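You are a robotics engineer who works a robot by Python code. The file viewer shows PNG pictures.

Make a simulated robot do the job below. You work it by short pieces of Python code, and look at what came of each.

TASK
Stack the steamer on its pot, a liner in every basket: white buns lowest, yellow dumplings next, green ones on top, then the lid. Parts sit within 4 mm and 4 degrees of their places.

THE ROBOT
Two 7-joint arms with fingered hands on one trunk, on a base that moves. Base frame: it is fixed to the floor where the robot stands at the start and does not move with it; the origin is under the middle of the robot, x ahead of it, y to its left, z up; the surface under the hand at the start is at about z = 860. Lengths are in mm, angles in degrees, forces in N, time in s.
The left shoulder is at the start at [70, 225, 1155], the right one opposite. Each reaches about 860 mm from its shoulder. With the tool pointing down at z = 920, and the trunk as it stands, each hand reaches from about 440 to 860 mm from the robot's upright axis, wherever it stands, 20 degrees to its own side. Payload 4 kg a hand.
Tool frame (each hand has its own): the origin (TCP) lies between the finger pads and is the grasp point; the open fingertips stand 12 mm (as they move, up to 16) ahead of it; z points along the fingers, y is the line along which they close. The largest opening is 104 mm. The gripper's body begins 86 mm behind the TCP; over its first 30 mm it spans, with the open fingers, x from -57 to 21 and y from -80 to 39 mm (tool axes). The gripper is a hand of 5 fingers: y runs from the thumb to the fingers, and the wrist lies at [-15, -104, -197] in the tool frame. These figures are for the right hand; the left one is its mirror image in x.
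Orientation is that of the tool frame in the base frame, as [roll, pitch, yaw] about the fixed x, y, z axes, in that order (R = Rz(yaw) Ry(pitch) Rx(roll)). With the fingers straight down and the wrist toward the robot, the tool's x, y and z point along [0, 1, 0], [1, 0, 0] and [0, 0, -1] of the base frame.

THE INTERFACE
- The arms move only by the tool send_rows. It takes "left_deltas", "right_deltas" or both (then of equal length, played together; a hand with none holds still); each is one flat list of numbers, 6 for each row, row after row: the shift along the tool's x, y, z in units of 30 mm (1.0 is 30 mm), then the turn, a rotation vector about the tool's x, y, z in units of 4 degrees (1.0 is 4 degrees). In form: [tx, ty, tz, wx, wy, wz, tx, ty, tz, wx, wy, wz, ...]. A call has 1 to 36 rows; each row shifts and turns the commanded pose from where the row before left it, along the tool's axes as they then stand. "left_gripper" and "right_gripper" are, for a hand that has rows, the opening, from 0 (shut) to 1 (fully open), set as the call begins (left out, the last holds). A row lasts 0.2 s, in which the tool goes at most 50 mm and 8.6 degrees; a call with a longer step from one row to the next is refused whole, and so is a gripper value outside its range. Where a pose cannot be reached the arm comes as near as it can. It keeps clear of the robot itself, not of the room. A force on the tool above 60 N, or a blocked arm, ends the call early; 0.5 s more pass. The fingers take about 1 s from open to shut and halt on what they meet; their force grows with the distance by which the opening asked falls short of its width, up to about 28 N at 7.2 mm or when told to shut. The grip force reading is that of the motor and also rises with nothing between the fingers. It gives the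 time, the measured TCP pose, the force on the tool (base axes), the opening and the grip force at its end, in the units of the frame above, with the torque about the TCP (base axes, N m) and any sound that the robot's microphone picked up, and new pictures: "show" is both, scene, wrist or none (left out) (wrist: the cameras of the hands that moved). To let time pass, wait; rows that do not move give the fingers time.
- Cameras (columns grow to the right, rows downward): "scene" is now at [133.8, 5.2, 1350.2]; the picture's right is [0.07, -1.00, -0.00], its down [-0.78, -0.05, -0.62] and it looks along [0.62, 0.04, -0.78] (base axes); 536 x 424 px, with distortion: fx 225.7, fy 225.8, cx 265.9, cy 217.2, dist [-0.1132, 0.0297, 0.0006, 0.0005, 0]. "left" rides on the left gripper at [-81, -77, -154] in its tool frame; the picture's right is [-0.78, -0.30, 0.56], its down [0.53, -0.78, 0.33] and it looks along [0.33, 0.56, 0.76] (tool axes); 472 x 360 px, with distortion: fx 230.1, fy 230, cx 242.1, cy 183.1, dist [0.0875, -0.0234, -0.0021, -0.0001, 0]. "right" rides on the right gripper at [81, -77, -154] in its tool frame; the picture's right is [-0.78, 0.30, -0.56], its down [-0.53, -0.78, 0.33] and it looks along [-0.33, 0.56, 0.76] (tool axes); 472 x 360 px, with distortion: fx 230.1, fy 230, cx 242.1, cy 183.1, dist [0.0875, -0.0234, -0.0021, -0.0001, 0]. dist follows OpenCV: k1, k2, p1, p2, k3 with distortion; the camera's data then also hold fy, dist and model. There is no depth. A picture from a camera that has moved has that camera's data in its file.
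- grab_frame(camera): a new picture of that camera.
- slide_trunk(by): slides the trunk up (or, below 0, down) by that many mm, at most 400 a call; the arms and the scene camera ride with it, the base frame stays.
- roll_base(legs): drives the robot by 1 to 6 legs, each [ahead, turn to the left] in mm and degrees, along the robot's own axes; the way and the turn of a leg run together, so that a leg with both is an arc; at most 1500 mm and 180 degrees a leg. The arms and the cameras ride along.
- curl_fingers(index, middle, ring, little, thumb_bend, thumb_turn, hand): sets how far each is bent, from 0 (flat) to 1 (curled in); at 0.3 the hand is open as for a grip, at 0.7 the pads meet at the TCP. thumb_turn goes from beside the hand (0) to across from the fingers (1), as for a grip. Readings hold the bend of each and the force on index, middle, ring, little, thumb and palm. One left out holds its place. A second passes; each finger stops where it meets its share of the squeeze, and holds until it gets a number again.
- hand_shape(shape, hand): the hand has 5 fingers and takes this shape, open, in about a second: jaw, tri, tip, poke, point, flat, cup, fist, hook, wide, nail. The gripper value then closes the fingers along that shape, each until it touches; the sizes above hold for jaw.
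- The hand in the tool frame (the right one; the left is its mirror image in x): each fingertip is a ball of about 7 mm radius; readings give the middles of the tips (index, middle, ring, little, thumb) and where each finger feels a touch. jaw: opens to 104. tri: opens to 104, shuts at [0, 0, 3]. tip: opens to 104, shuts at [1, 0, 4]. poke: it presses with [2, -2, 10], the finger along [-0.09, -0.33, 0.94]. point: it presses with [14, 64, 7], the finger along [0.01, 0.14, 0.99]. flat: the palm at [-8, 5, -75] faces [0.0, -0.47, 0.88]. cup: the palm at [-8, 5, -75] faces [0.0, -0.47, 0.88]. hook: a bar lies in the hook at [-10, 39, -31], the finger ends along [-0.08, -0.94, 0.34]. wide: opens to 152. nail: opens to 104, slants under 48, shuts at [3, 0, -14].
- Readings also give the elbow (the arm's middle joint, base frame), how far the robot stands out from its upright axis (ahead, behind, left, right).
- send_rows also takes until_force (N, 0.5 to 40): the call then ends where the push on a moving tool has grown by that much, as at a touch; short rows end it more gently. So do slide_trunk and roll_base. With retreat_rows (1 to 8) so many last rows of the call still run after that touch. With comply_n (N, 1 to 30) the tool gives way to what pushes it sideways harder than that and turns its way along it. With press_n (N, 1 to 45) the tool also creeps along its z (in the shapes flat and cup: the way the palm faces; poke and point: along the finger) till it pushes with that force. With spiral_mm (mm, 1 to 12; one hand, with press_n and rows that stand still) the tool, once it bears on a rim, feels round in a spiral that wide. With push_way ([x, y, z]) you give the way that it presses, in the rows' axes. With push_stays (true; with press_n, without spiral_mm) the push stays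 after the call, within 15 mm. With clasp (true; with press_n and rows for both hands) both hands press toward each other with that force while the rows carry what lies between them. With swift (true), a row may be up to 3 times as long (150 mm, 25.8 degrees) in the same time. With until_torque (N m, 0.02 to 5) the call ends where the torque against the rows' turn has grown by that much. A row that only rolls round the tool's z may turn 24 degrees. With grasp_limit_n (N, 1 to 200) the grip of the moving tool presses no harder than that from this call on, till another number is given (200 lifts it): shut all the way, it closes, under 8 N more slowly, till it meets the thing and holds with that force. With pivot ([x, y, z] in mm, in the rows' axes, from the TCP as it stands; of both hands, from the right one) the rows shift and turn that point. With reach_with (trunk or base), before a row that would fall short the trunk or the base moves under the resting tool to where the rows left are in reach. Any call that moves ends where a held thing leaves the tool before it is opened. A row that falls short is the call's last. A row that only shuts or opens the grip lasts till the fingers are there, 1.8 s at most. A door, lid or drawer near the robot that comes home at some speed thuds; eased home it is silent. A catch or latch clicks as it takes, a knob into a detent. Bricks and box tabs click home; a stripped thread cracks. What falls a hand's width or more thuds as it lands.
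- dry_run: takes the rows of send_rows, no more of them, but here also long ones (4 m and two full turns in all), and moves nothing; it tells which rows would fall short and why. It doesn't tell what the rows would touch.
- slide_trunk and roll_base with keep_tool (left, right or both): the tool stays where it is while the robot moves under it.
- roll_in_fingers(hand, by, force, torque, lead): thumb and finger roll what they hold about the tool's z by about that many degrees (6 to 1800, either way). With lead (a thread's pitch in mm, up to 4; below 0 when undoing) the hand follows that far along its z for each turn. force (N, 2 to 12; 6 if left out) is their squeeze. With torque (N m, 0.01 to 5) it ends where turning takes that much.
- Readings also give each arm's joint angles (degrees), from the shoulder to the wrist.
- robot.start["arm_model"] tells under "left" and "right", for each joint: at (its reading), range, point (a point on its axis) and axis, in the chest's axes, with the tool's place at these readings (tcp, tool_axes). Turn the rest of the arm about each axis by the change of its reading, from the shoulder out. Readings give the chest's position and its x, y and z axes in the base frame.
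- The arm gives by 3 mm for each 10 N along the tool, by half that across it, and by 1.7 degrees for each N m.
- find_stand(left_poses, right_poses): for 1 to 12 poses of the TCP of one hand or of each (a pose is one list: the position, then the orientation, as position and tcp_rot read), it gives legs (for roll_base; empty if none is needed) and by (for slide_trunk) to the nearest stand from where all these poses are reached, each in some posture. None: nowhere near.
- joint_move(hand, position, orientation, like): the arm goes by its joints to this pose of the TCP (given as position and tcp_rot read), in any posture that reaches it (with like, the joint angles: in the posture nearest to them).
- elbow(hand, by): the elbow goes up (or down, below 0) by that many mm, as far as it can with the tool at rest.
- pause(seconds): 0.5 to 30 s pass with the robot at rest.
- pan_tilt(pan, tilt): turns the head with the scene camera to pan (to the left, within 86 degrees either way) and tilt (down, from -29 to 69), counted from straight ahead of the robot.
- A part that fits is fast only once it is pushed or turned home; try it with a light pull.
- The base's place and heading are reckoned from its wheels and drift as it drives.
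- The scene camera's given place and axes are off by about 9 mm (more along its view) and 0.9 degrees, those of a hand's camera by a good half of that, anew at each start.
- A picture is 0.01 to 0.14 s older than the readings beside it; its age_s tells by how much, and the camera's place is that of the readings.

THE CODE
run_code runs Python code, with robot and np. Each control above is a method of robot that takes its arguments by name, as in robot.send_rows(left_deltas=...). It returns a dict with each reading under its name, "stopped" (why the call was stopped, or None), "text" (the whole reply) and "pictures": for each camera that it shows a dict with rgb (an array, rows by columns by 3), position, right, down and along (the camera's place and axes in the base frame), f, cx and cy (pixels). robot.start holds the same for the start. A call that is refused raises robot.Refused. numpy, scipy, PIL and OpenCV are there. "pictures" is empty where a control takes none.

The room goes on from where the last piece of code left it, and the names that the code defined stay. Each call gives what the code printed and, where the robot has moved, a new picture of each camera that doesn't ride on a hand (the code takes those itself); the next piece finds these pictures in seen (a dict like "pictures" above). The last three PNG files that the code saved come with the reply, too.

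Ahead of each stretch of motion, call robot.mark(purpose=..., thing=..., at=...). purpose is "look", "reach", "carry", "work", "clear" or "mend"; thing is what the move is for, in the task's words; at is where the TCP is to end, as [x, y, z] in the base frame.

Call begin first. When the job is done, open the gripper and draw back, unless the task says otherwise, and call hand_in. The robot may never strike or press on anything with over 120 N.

Request:
begin()

```text
The code runs in /workdir/runs/start0.
time: 0.0
left_position: [603.7, 104.2, 1120.6]
left_tcp_rot: [-179.9, 0.0, 90.0]
left_ft_force: [-0.2, -0.2, 0.3]
left_ft_torque: [-0.01, 0.02, 0.01]
left_width: 103.5
left_gripper_force: 0.1
left_shape: jaw
left_bend: [0.3, 0.3, 0.3, 0.3, 0.3, 0.97]
left_finger forces: [0.0, 0.1, 0.0, 0.0, 0.0, 0.0]
left_fingertips: [[-6.3, 57.5, 2.5], [10.2, 58.9, 4.5], [27.1, 59.4, -0.9], [43.1, 56.3, -19.5], [-0.2, -59.2, 2.7]]
left_joint angles: [76.6, 16.3, -38.9, 92.7, 38.2, -113.3, 42.1]
left_elbow: [384.6, 307.2, 1096.7]
right_position: [459.4, -388.0, 1213.6]
right_tcp_rot: [-179.8, 0.1, 90.0]
right_ft_force: [0.4, 0.5, -0.2]
right_ft_torque: [-0.01, 0.02, -0.01]
right_width: 103.9
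right_gripper_force: 0.0
right_shape: jaw
right_bend: [0.3, 0.3, 0.3, 0.3, 0.3, 0.97]
right_finger forces: [0.0, 0.1, 0.0, 0.0, 0.1, 0.0]
right_fingertips: [[5.9, 58.2, 3.5], [-10.9, 59.4, 4.1], [-28.0, 58.8, 0.3], [-42.7, 57.1, -19.1], [-0.8, -59.4, 1.5]]
right_joint angles: [82.6, 63.8, -26.6, 104.7, 76.8, -115.2, 27.6]
right_elbow: [225.7, -516.1, 1150.9]
trunk travel left (down, up): [-650.0, 290.0]
robot x, y, heading: [-3.3, -1.0, 0.1]
stands out: [680.0, 270.0, 381.0, 594.0]
chest position: [0.5, 0.1, 1153.8]
chest axes: [[1.0, 0.0, -0.0002], [0.0, 1.0, 0.0001], [0.0002, -0.0001, 1.0]]
head pan, tilt: [3.7, 51.3]
at 0 s; pictures: scene
```

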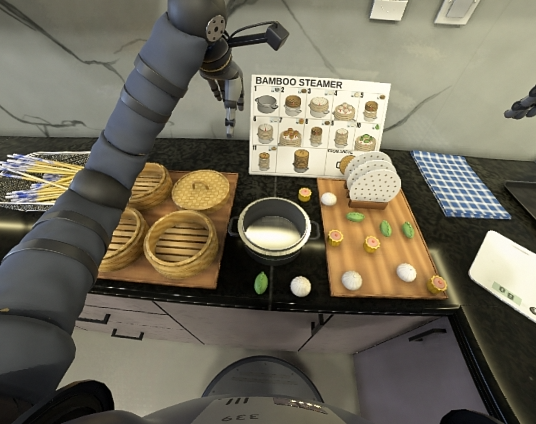

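```python
import cv2, json
from PIL import Image
print(robot.start.keys())
print({k:v for k,v in robot.start['pictures']['scene'].items() if k!='rgb'})
print(robot.start['arm_model'])
def save(p,name,s=2,box=None):
    im=p['rgb'] if isinstance(p,dict) else p
    im=np.asarray(im).astype(np.uint8)
    if box: im=im[box[1]:box[3],box[0]:box[2]]
    im=cv2.resize(im,None,fx=s,fy=s,interpolation=cv2.INTER_CUBIC)
    Image.fromarray(im).save(name)
r=robot.grab_frame(camera='scene'); print(r.keys())
S0=r['pictures']['scene']
L0=robot.grab_frame(camera='left')['pictures']['left']
R0=robot.grab_frame(camera='right')['pictures']['right']
save(S0,'s0.png',3); save(L0,'l0.png',3); save(R0,'r0.png',3)
import os; print(os.getcwd())
```

```text
dict_keys(['stopped', 'text', 'time', 'left_position', 'left_tcp_rot', 'left_ft_force', 'left_ft_torque', 'left_width', 'left_gripper_force', 'left_shape', 'left_bend', 'left_finger forces', 'left_fingertips', 'left_joint angles', 'left_elbow', 'right_position', 'right_tcp_rot', 'right_ft_force', 'right_ft_torque', 'right_width', 'right_gripper_force', 'right_shape', 'right_bend', 'right_finger forces', 'right_fingertips', 'right_joint angles', 'right_elbow', 'trunk travel left (down, up)', 'robot x, y, heading', 'stands out', 'chest position', 'chest axes', 'head pan, tilt', 'pictures', 'arm_model'])
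{'position': array([ 133.8,    5.2, 1350.2]), 'right': array([ 6.510e-02, -9.979e-01, -1.000e-04]), 'down': array([-0.7793, -0.0508, -0.6245]), 'along': array([ 0.6232,  0.0408, -0.781 ]), 'f': 225.7, 'cx': 265.9, 'cy': 217.2, 'fy': 225.8, 'dist': array([-0.1132,  0.0297,  0.0006,  0.0005,  0.    ]), 'model': 'radial', 'age_s': 0.048}
{'left': {'at': [76.59, 16.28, -38.9, 92.72, 38.21, -113.27, 42.06], 'range': [[-66.0, 170.0], [-23.0, 147.0], [-147.0, 147.0], [2.0, 144.0], [-164.0, 164.0], [-115.0, 115.0], [-172.0, 172.0]], 'point': [[69.8, 155.1, 0.1], [69.8, 225.1, 0.1], [162.2, 252.9, -22.0], [384.9, 305.6, -59.1], [434.4, 249.6, 9.2], [499.1, 119.9, 162.3], [532.2, 119.9, 118.3]], 'axis': [[0.0, -1.0, 0.0001], [0.2318, 0.0001, 0.9728], [-0.9338, -0.2803, 0.2225], [0.0667, -0.7471, -0.6613], [-0.3069, 0.6153, -0.7261], [-0.5349, -0.7425, -0.4032], [-0.6019, 0.0, 0.7985]], 'slides': [False, False, False, False, False, False, False], 'tcp': [603.6, 104.9, -35.0], 'tool_axes': [[-0.0002, 1.0, -0.0001], [1.0, 0.0002, 0.0002], [0.0002, -0.0001, -1.0]]}, 'right': {'at': [82.62, 63.77, -26.61, 104.75, 76.79, -115.17, 27.61], 'range': [[-66.0, 170.0], [-23.0, 147.0], [-147.0, 147.0], [2.0, 144.0], [-164.0, 164.0], [-115.0, 115.0], [-172.0, 172.0]], 'point': [[69.8, -154.9, 0.1], [69.8, -224.9, 0.1], [113.2, -313.7, -5.5], [224.7, -516.9, -1.8], [273.9, -491.6, 82.9], [355.0, -403.1, 256.2], [388.1, -403.1, 212.2]], 'axis': [[0.0, -1.0, 0.0001], [-0.1282, -0.0001, -0.9918], [0.4383, -0.897, -0.0565], [-0.738, -0.3951, 0.547], [0.3846, 0.4199, 0.8221], [0.3712, -0.8857, 0.2787], [0.6014, 0.0006, -0.7989]], 'slides': [False, False, False, False, False, False, False], 'tcp': [459.3, -388.0, 58.9], 'tool_axes': [[-0.0011, 1.0, 0.0], [1.0, 0.0011, -0.0005], [-0.0005, 0.0, -1.0]]}}
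dict_keys(['stopped', 'text', 'taken', 'pictures'])
/workdir/runs/start0
at 0 s; pictures: s0.png, l0.png, r0.png
```

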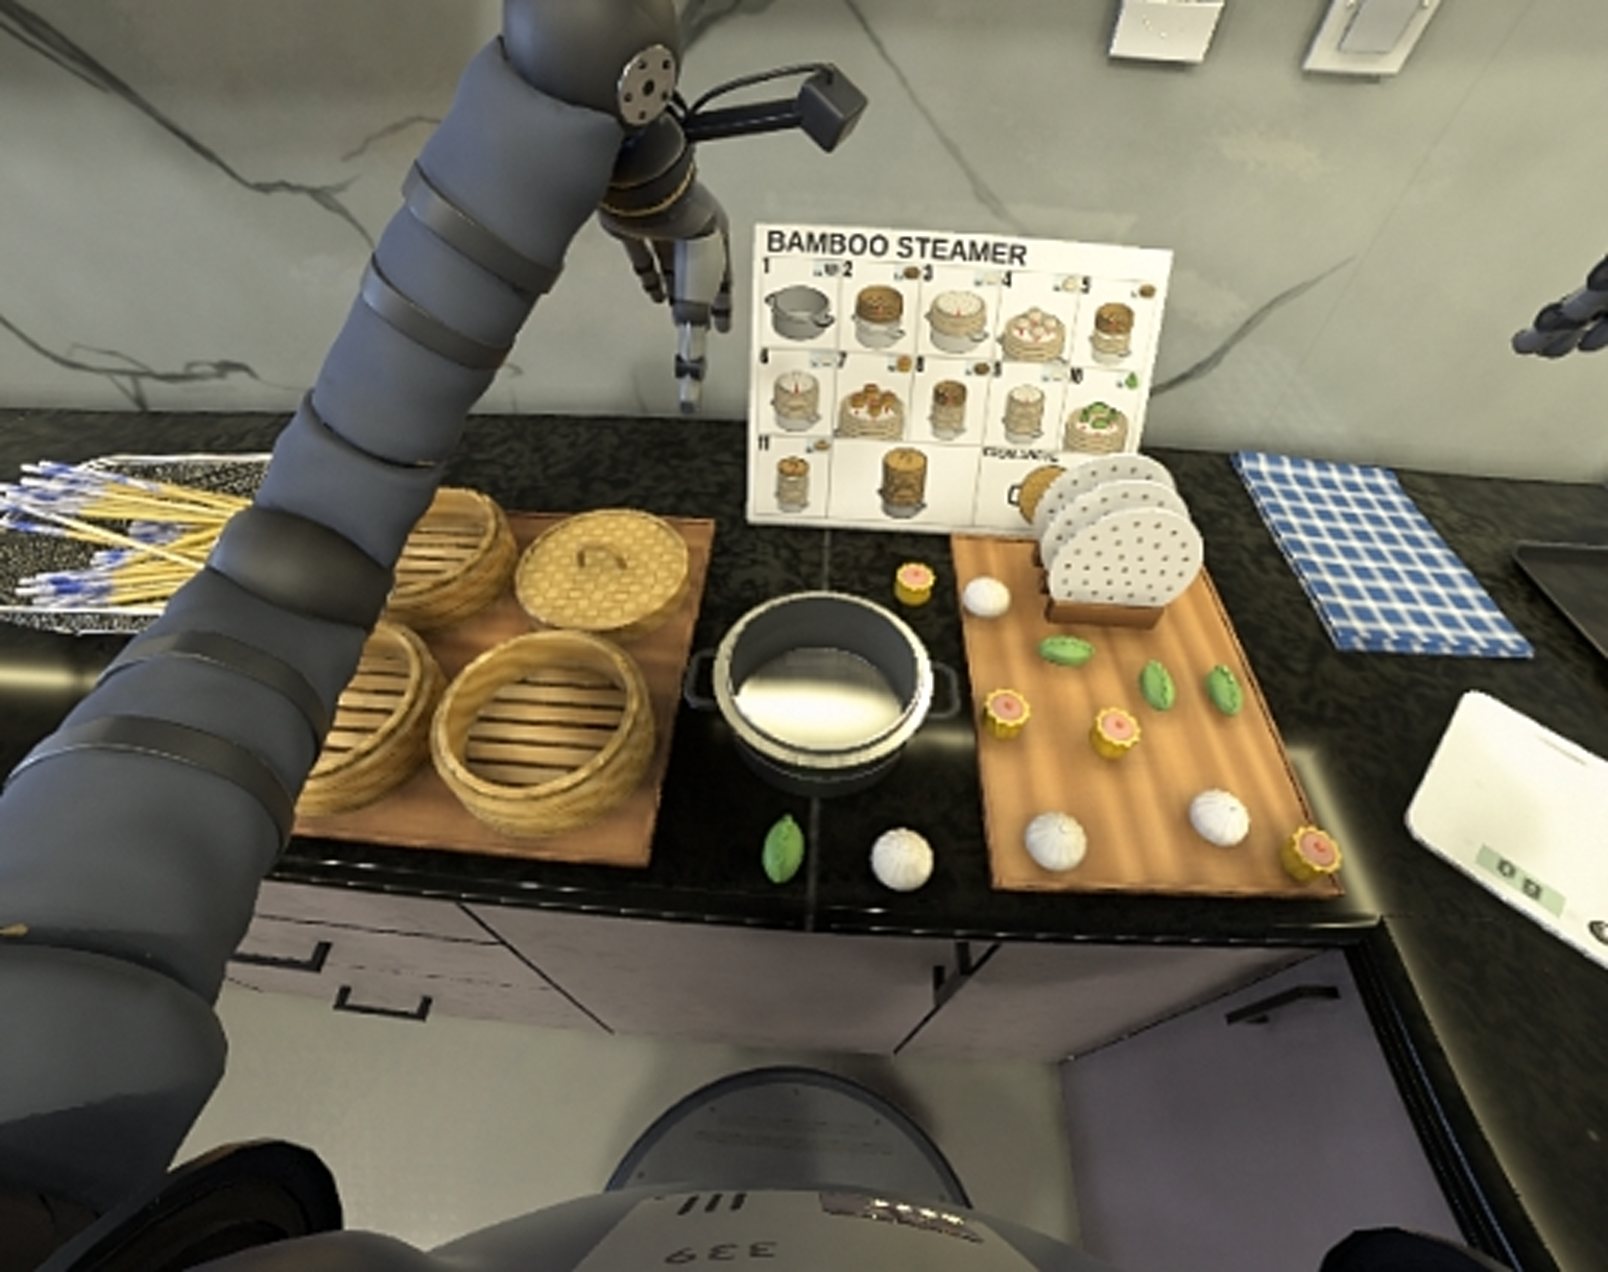

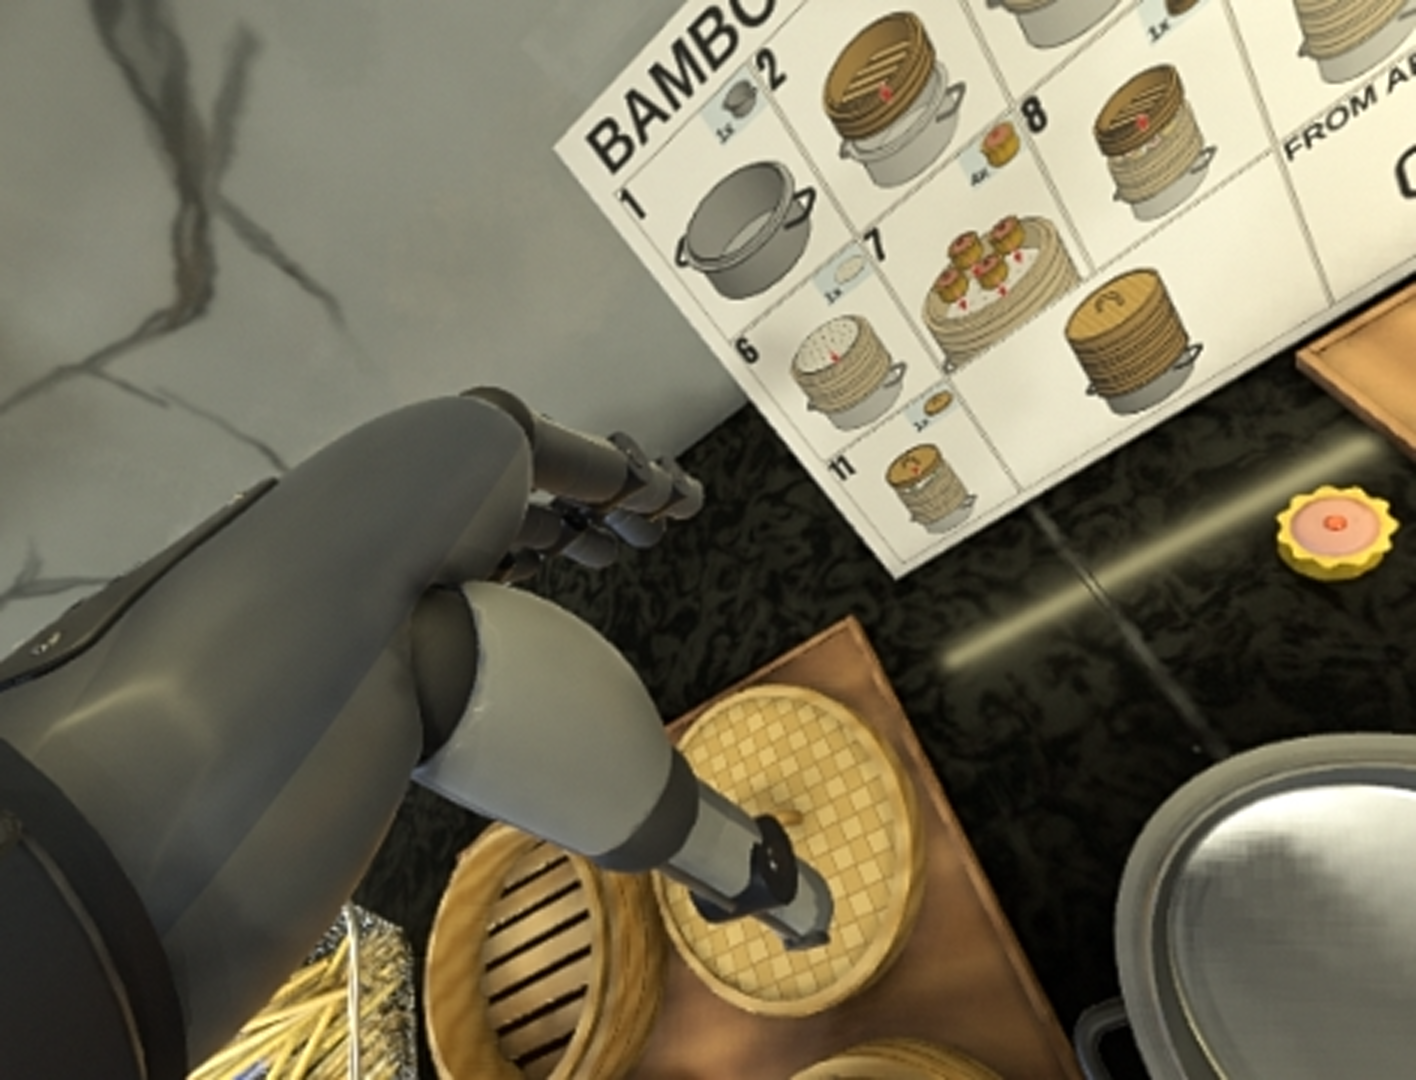

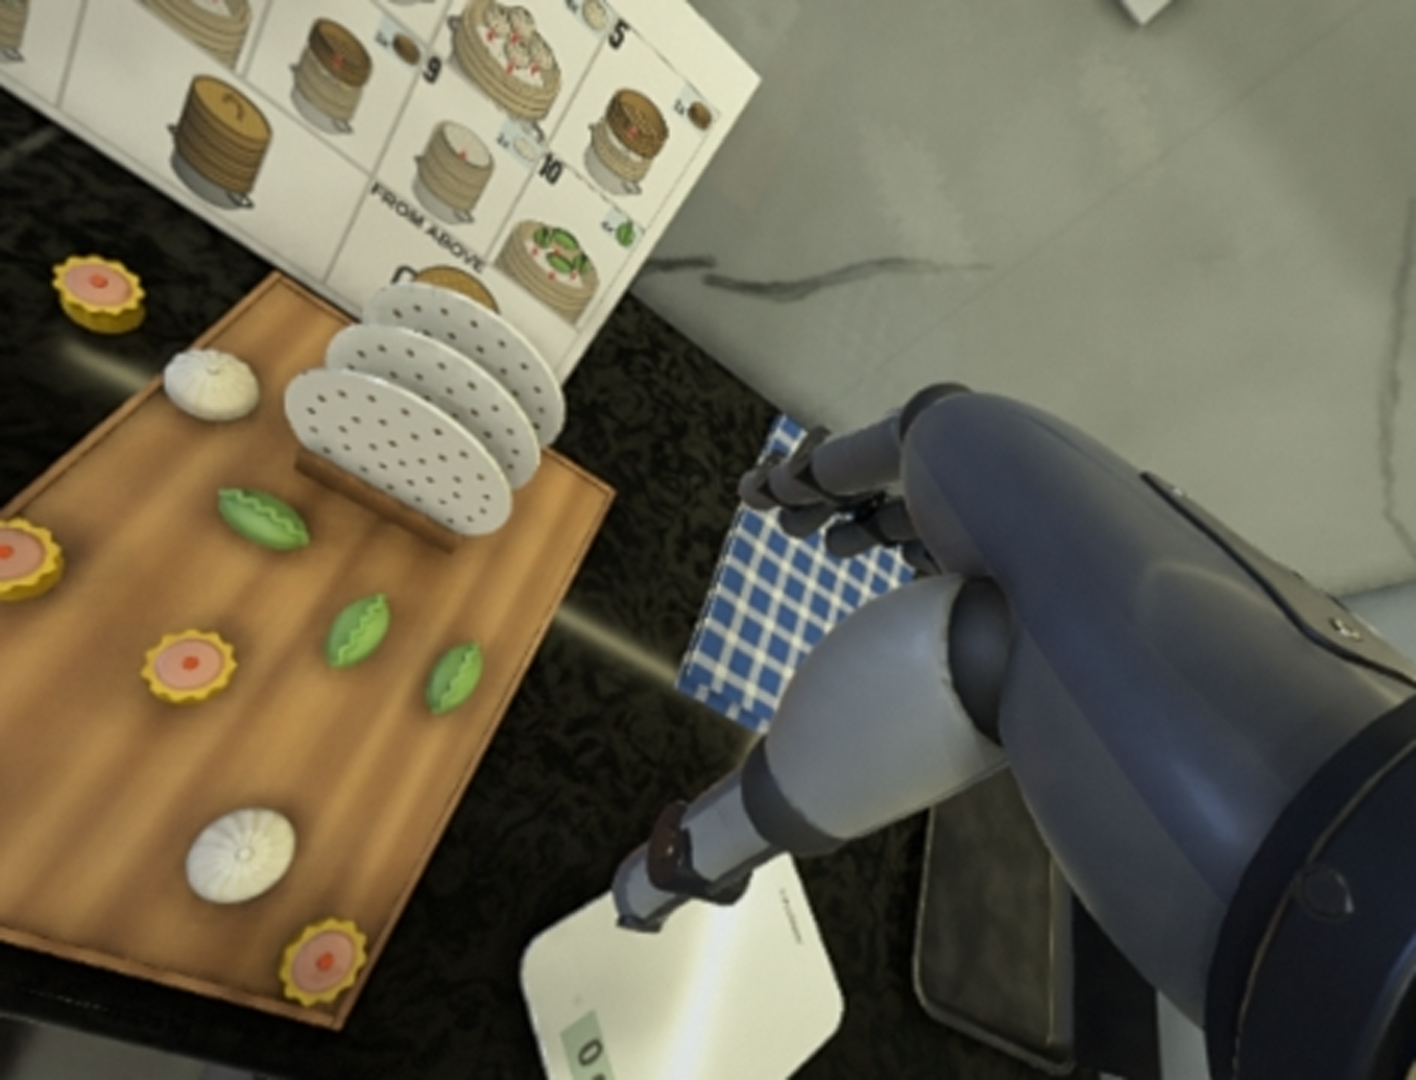

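```python
from scipy.spatial.transform import Rotation as Rot
from scipy.optimize import least_squares
def Kof(p): return np.array([[p['f'],0,p['cx']],[0,p.get('fy',p['f']),p['cy']],[0,0,1.]])
def Rof(p): return np.stack([p['right'],p['down'],p['along']],1)
def proj(p,X):
    X=np.atleast_2d(np.asarray(X,float))
    c=(X-p['position'])@Rof(p)
    x=c[:,0]/c[:,2]; y=c[:,1]/c[:,2]
    k1,k2,p1,p2,k3=p['dist']
    r2=x*x+y*y; d=1+k1*r2+k2*r2**2+k3*r2**3
    xd=x*d+2*p1*x*y+p2*(r2+2*x*x); yd=y*d+p1*(r2+2*y*y)+2*p2*x*y
    return np.stack([xd*p['f']+p['cx'],yd*p.get('fy',p['f'])+p['cy']],1)
def ray(p,uv):
    uv=np.atleast_2d(np.asarray(uv,float))
    n=cv2.undistortPointsIter(uv.reshape(-1,1,2),Kof(p),np.asarray(p['dist'],float),None,None,(3,100,1e-10)).reshape(-1,2)
    d=np.c_[n,np.ones(len(n))]@Rof(p).T
    return d/np.linalg.norm(d,axis=1)[:,None]
def onz(p,uv,z):
    d=ray(p,uv); t=(z-p['position'][2])/d[:,2]
    return p['position']+d*t[:,None]
def tri(obs):
    A=np.zeros((3,3));b=np.zeros(3)
    for p,uv in obs:
        d=ray(p,uv)[0]; M=np.eye(3)-np.outer(d,d); A+=M; b+=M@p['position']
    X=np.linalg.solve(A,b)
    return X,[np.round(proj(p,X)[0]-uv,1) for p,uv in obs]
def z3(u,v,s=3): return np.array([(u+.5)/s-.5,(v+.5)/s-.5])
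def warp(p,o,ex,ey,w,h,s=3):
    u,v=np.meshgrid(np.arange(int(w*s))/s,np.arange(int(h*s))/s)
    X=np.asarray(o)+u[...,None]*np.asarray(ex)+v[...,None]*np.asarray(ey)
    q=proj(p,X.reshape(-1,3)).reshape(u.shape+(2,)).astype(np.float32)
    return cv2.remap(np.asarray(p['rgb']).astype(np.uint8),q[...,0],q[...,1],cv2.INTER_CUBIC)
np.set_printoptions(precision=1,suppress=True,linewidth=160)
TL=tri([(S0,z3(756,224)),(L0,z3(555,148))]);BL=tri([(S0,z3(748,522)),(L0,z3(896,578))]);TR=tri([(S0,z3(1172,251)),(R0,z3(761,79))])
print(TL,BL,TR)
print('siu',tri([(S0,z3(915,577)),(L0,z3(1335,523)),(R0,z3(99,282))]))
print('Lboard corner',tri([(S0,z3(714,520)),(L0,z3(853,617))]))
print('Rboard corner',tri([(S0,z3(952,535)),(L0,z3(1298,353)),(R0,z3(277,272))]))
print('Rboard near',tri([(S0,z3(1343,895)),(R0,z3(341,1028))]))
ex=TR[0]-TL[0]; W=np.linalg.norm(ex); ex/=W; ey=BL[0]-TL[0]; H=np.linalg.norm(ey); ey/=H
for n,p in (('a',S0),('b',L0),('c',R0)):
    Image.fromarray(warp(p,TL[0],ex,ey,W,H,4)).save(f'card_{n}.png')
```

```text
(array([1003.7,  117.3, 1073.5]), [array([-1.3, -1.3]), array([3.4, 0.2])]) (array([753.2, 106.6, 818.9]), [array([-0.,  0.]), array([ 0.1, -0. ])]) (array([ 873.4, -318.8, 1118.8]), [array([-0.4, -4.7]), array([-2.8,  8. ])])
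siu (array([634. , -81.3, 871.9]), [array([ 0.4, -3.4]), array([-3.5,  4.9]), array([2.1, 5. ])])
Lboard corner (array([737. , 143.8, 833.8]), [array([-0.,  0.]), array([0., 0.])])
Rboard corner (array([ 722.3, -128.4,  856.2]), [array([ 0.3, -3.7]), array([-2.8,  5.3]), array([1.4, 4.7])])
Rboard near (array([ 330. , -426.1,  826.4]), [array([-1.4, -1. ]), array([0.2, 2.4])])
at 0 s; pictures: card_a.png, card_b.png, card_c.png
```

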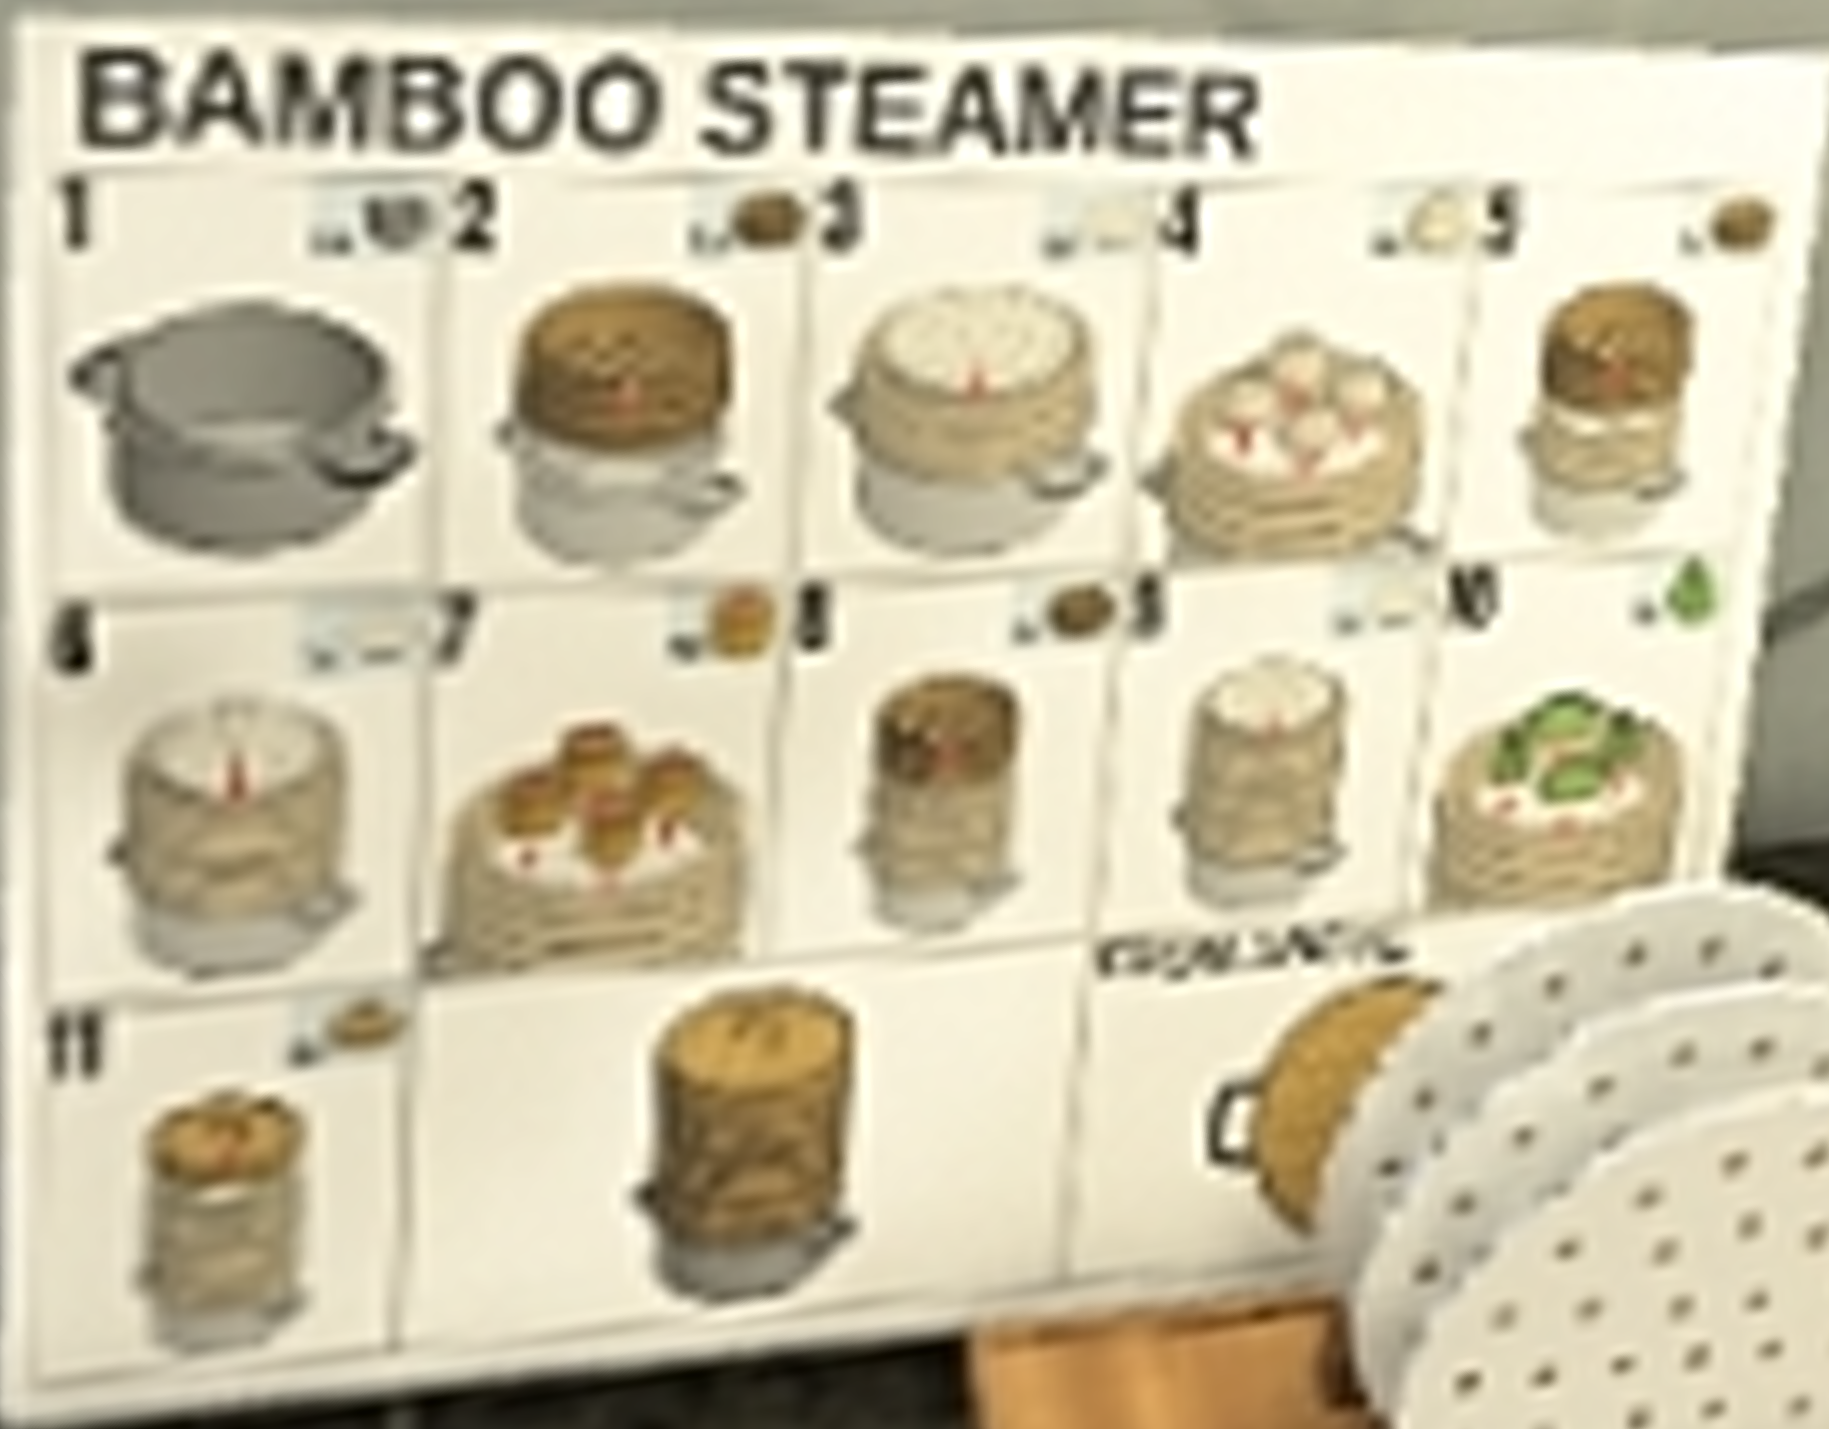

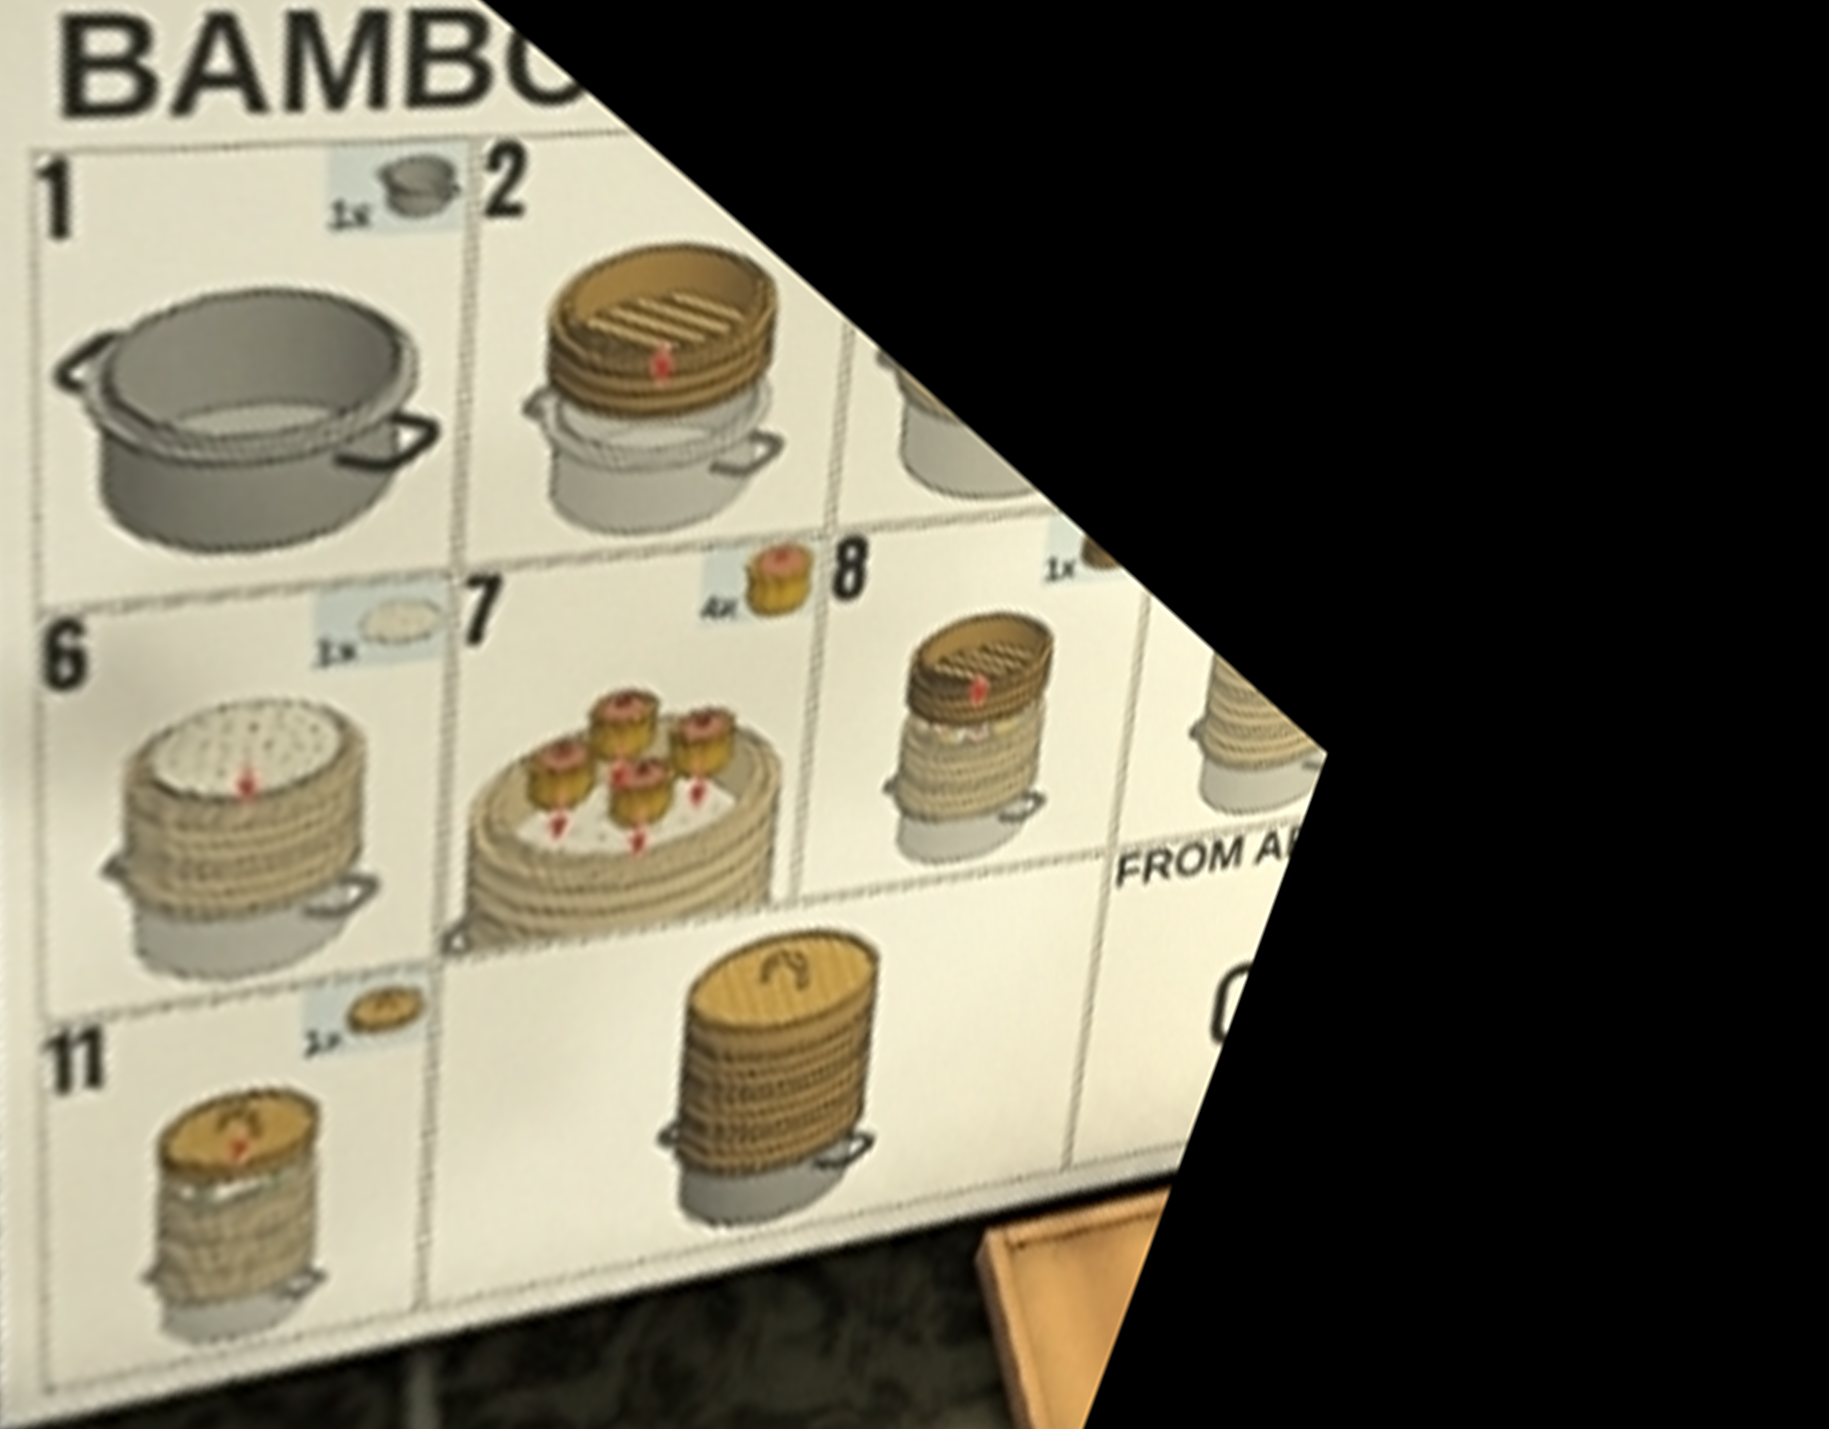

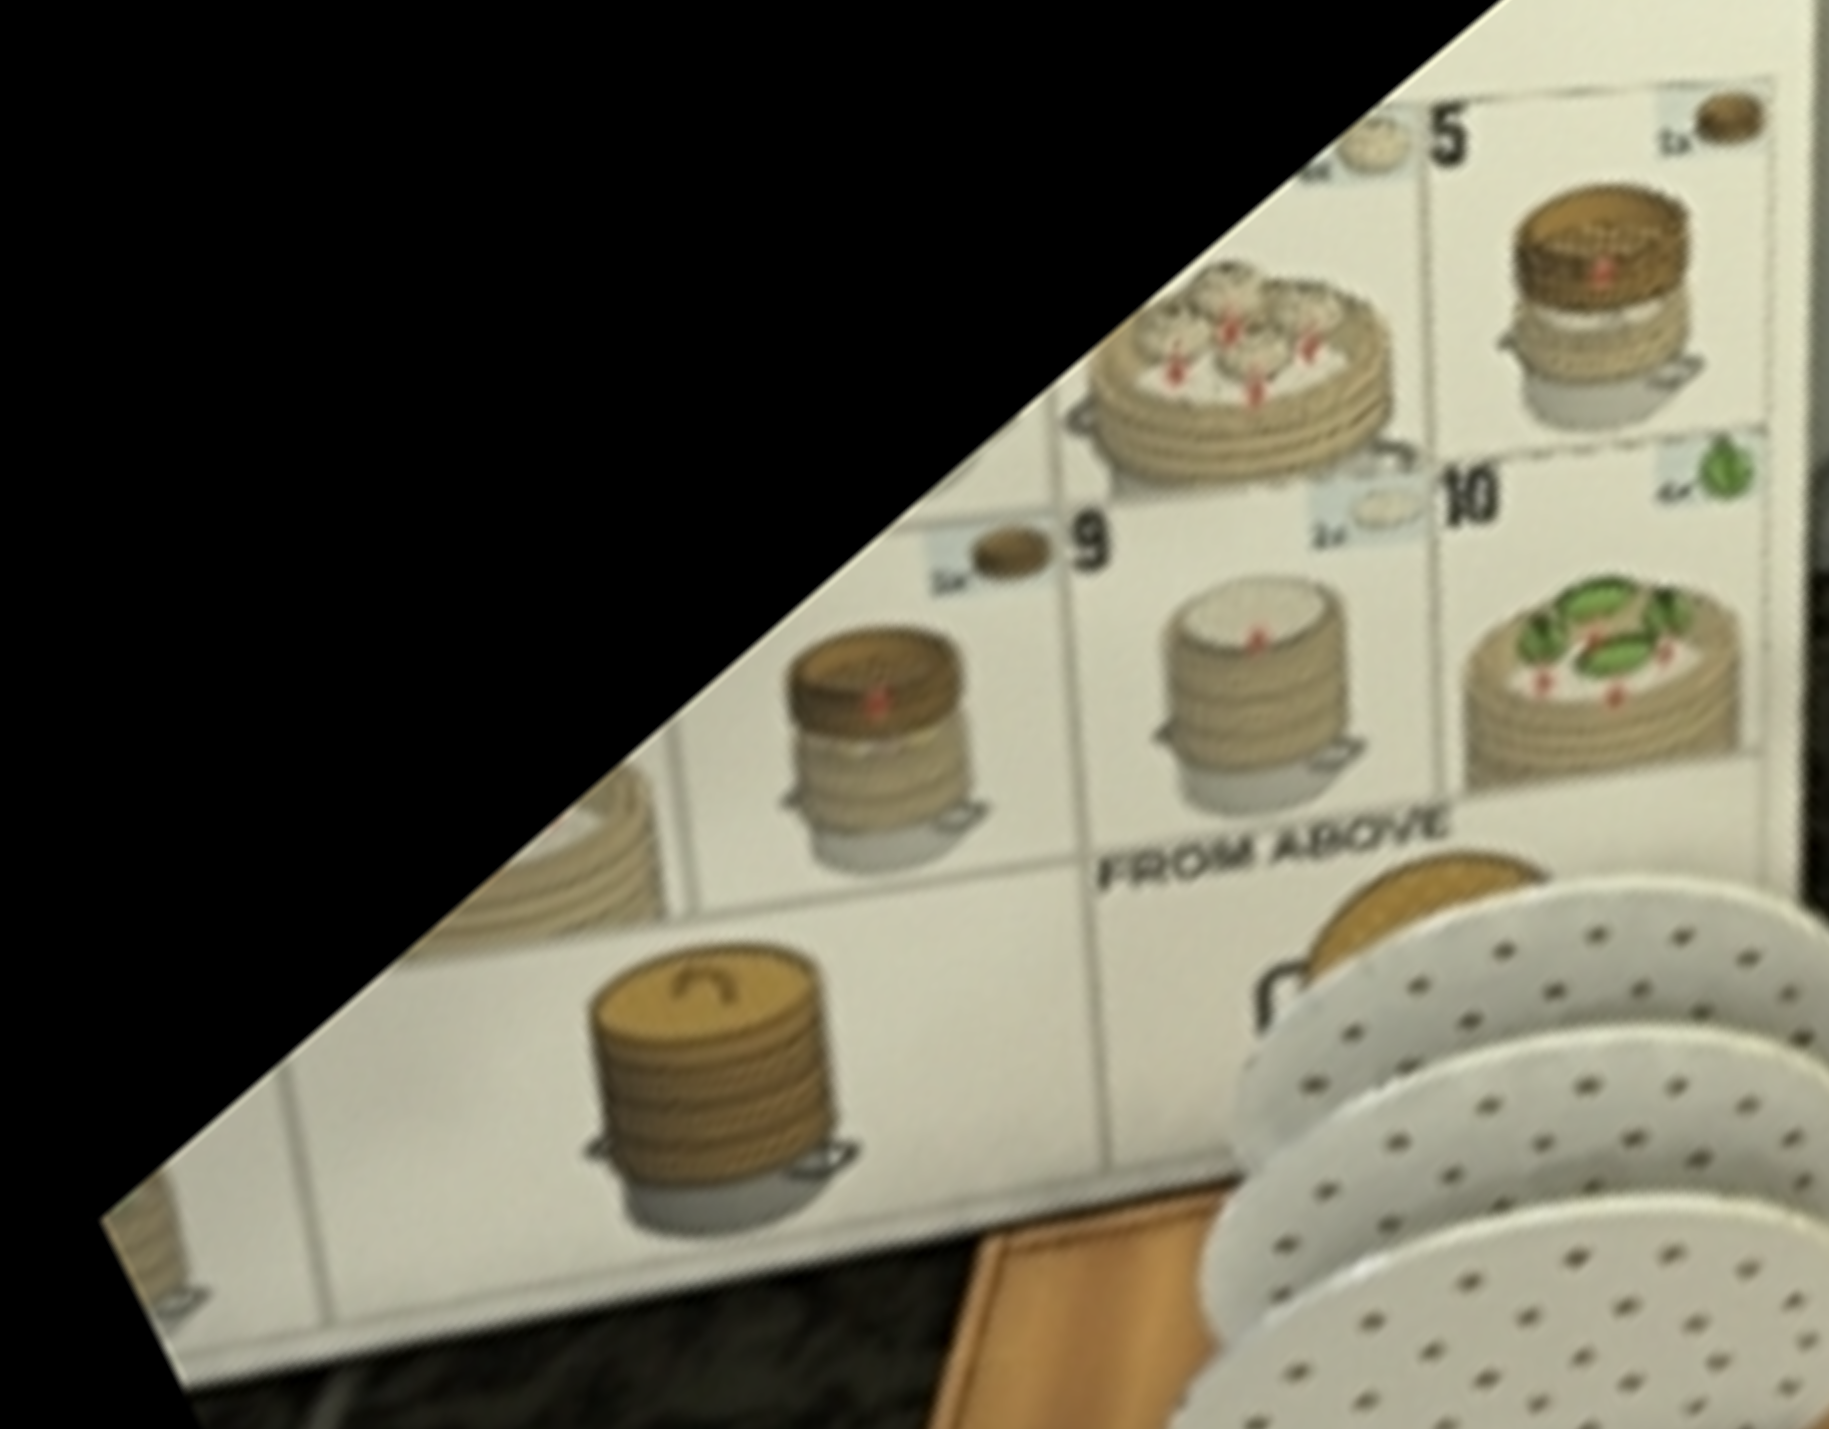

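```python
def avg(cam,n=8):
    ps=[robot.grab_frame(camera=cam)['pictures'][cam] for _ in range(n)]
    p=dict(ps[-1]); p['rgb']=np.mean([q['rgb'].astype(np.float32) for q in ps],0).round().astype(np.uint8); return p
S0=avg('scene');L0=avg('left');R0=avg('right')
def crop(p,box,s,name,pts=None,grid=10,gamma=1.0,lines=None):
    im=np.asarray(p['rgb']).astype(np.uint8)
    if gamma!=1: im=(255*(im/255.)**gamma).astype(np.uint8)
    x0,y0,x1,y1=[int(v) for v in box]
    M=np.array([[s,0,(0.5-x0)*s-0.5],[0,s,(0.5-y0)*s-0.5]],float)
    o=cv2.warpAffine(im,M,((x1-x0)*s,(y1-y0)*s),flags=cv2.INTER_CUBIC)
    f=lambda q:(int(round((q[0]+.5-x0)*s-.5)),int(round((q[1]+.5-y0)*s-.5)))
    if grid:
        for x in range(-(-x0//grid)*grid,x1,grid):
            a=f((x,y0))[0]; cv2.line(o,(a,0),(a,8),(255,0,0),1); cv2.putText(o,str(x),(a-12,20),0,.4,(255,0,0),1)
        for y in range(-(-y0//grid)*grid,y1,grid):
            a=f((x0,y))[1]; cv2.line(o,(0,a),(8,a),(255,0,0),1); cv2.putText(o,str(y),(10,a+4),0,.4,(255,0,0),1)
    if pts is not None:
        for q in pts: cv2.drawMarker(o,f(q),(255,0,255),cv2.MARKER_CROSS,11,1)
    if lines is not None:
        cols=[(255,0,255),(0,255,255),(255,0,0),(0,90,255),(0,255,0),(255,255,0)]
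        for i,l in enumerate(lines):
            for q in l:
                if np.all(np.isfinite(q)) and np.all(np.abs(q)<3000): cv2.circle(o,f(q),1,cols[i%6],-1)
    if name: Image.fromarray(o).save(name)
    return o
def uc(box,s,u,v): return np.array([(u+.5)/s-.5+box[0],(v+.5)/s-.5+box[1]])
crop(S0,(280,140,460,310),8,'a.png')
crop(S0,(85,150,330,305),6,'b.png',gamma=.7)
crop(R0,(0,70,220,350),5,'c.png')
for p in (S0,L0,R0): print({k:v for k,v in p.items() if k!='rgb'})
```

```text
{'position': array([ 133.8,    5.2, 1350.2]), 'right': array([ 0.1, -1. , -0. ]), 'down': array([-0.8, -0.1, -0.6]), 'along': array([ 0.6,  0. , -0.8]), 'f': 225.7, 'cx': 265.9, 'cy': 217.2, 'fy': 225.8, 'dist': array([-0.1,  0. ,  0. ,  0. ,  0. ]), 'model': 'radial', 'age_s': 0.048}
{'position': array([ 526.8,   22.7, 1274.7]), 'right': array([-0.3, -0.8, -0.6]), 'down': array([-0.8,  0.5, -0.3]), 'along': array([ 0.6,  0.3, -0.8]), 'f': 230.1, 'cx': 242.1, 'cy': 183.1, 'fy': 230.0, 'dist': array([ 0.1, -0. , -0. , -0. ,  0. ]), 'model': 'radial', 'age_s': 0.053}
{'position': array([ 381.3, -307.4, 1367.3]), 'right': array([ 0.3, -0.8,  0.6]), 'down': array([-0.8, -0.5, -0.3]), 'along': array([ 0.6, -0.3, -0.8]), 'f': 230.1, 'cx': 242.1, 'cy': 183.1, 'fy': 230.0, 'dist': array([ 0.1, -0. , -0. , -0. ,  0. ]), 'model': 'radial', 'age_s': 0.034}
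at 0 s; pictures: a.png, b.png, c.png
```

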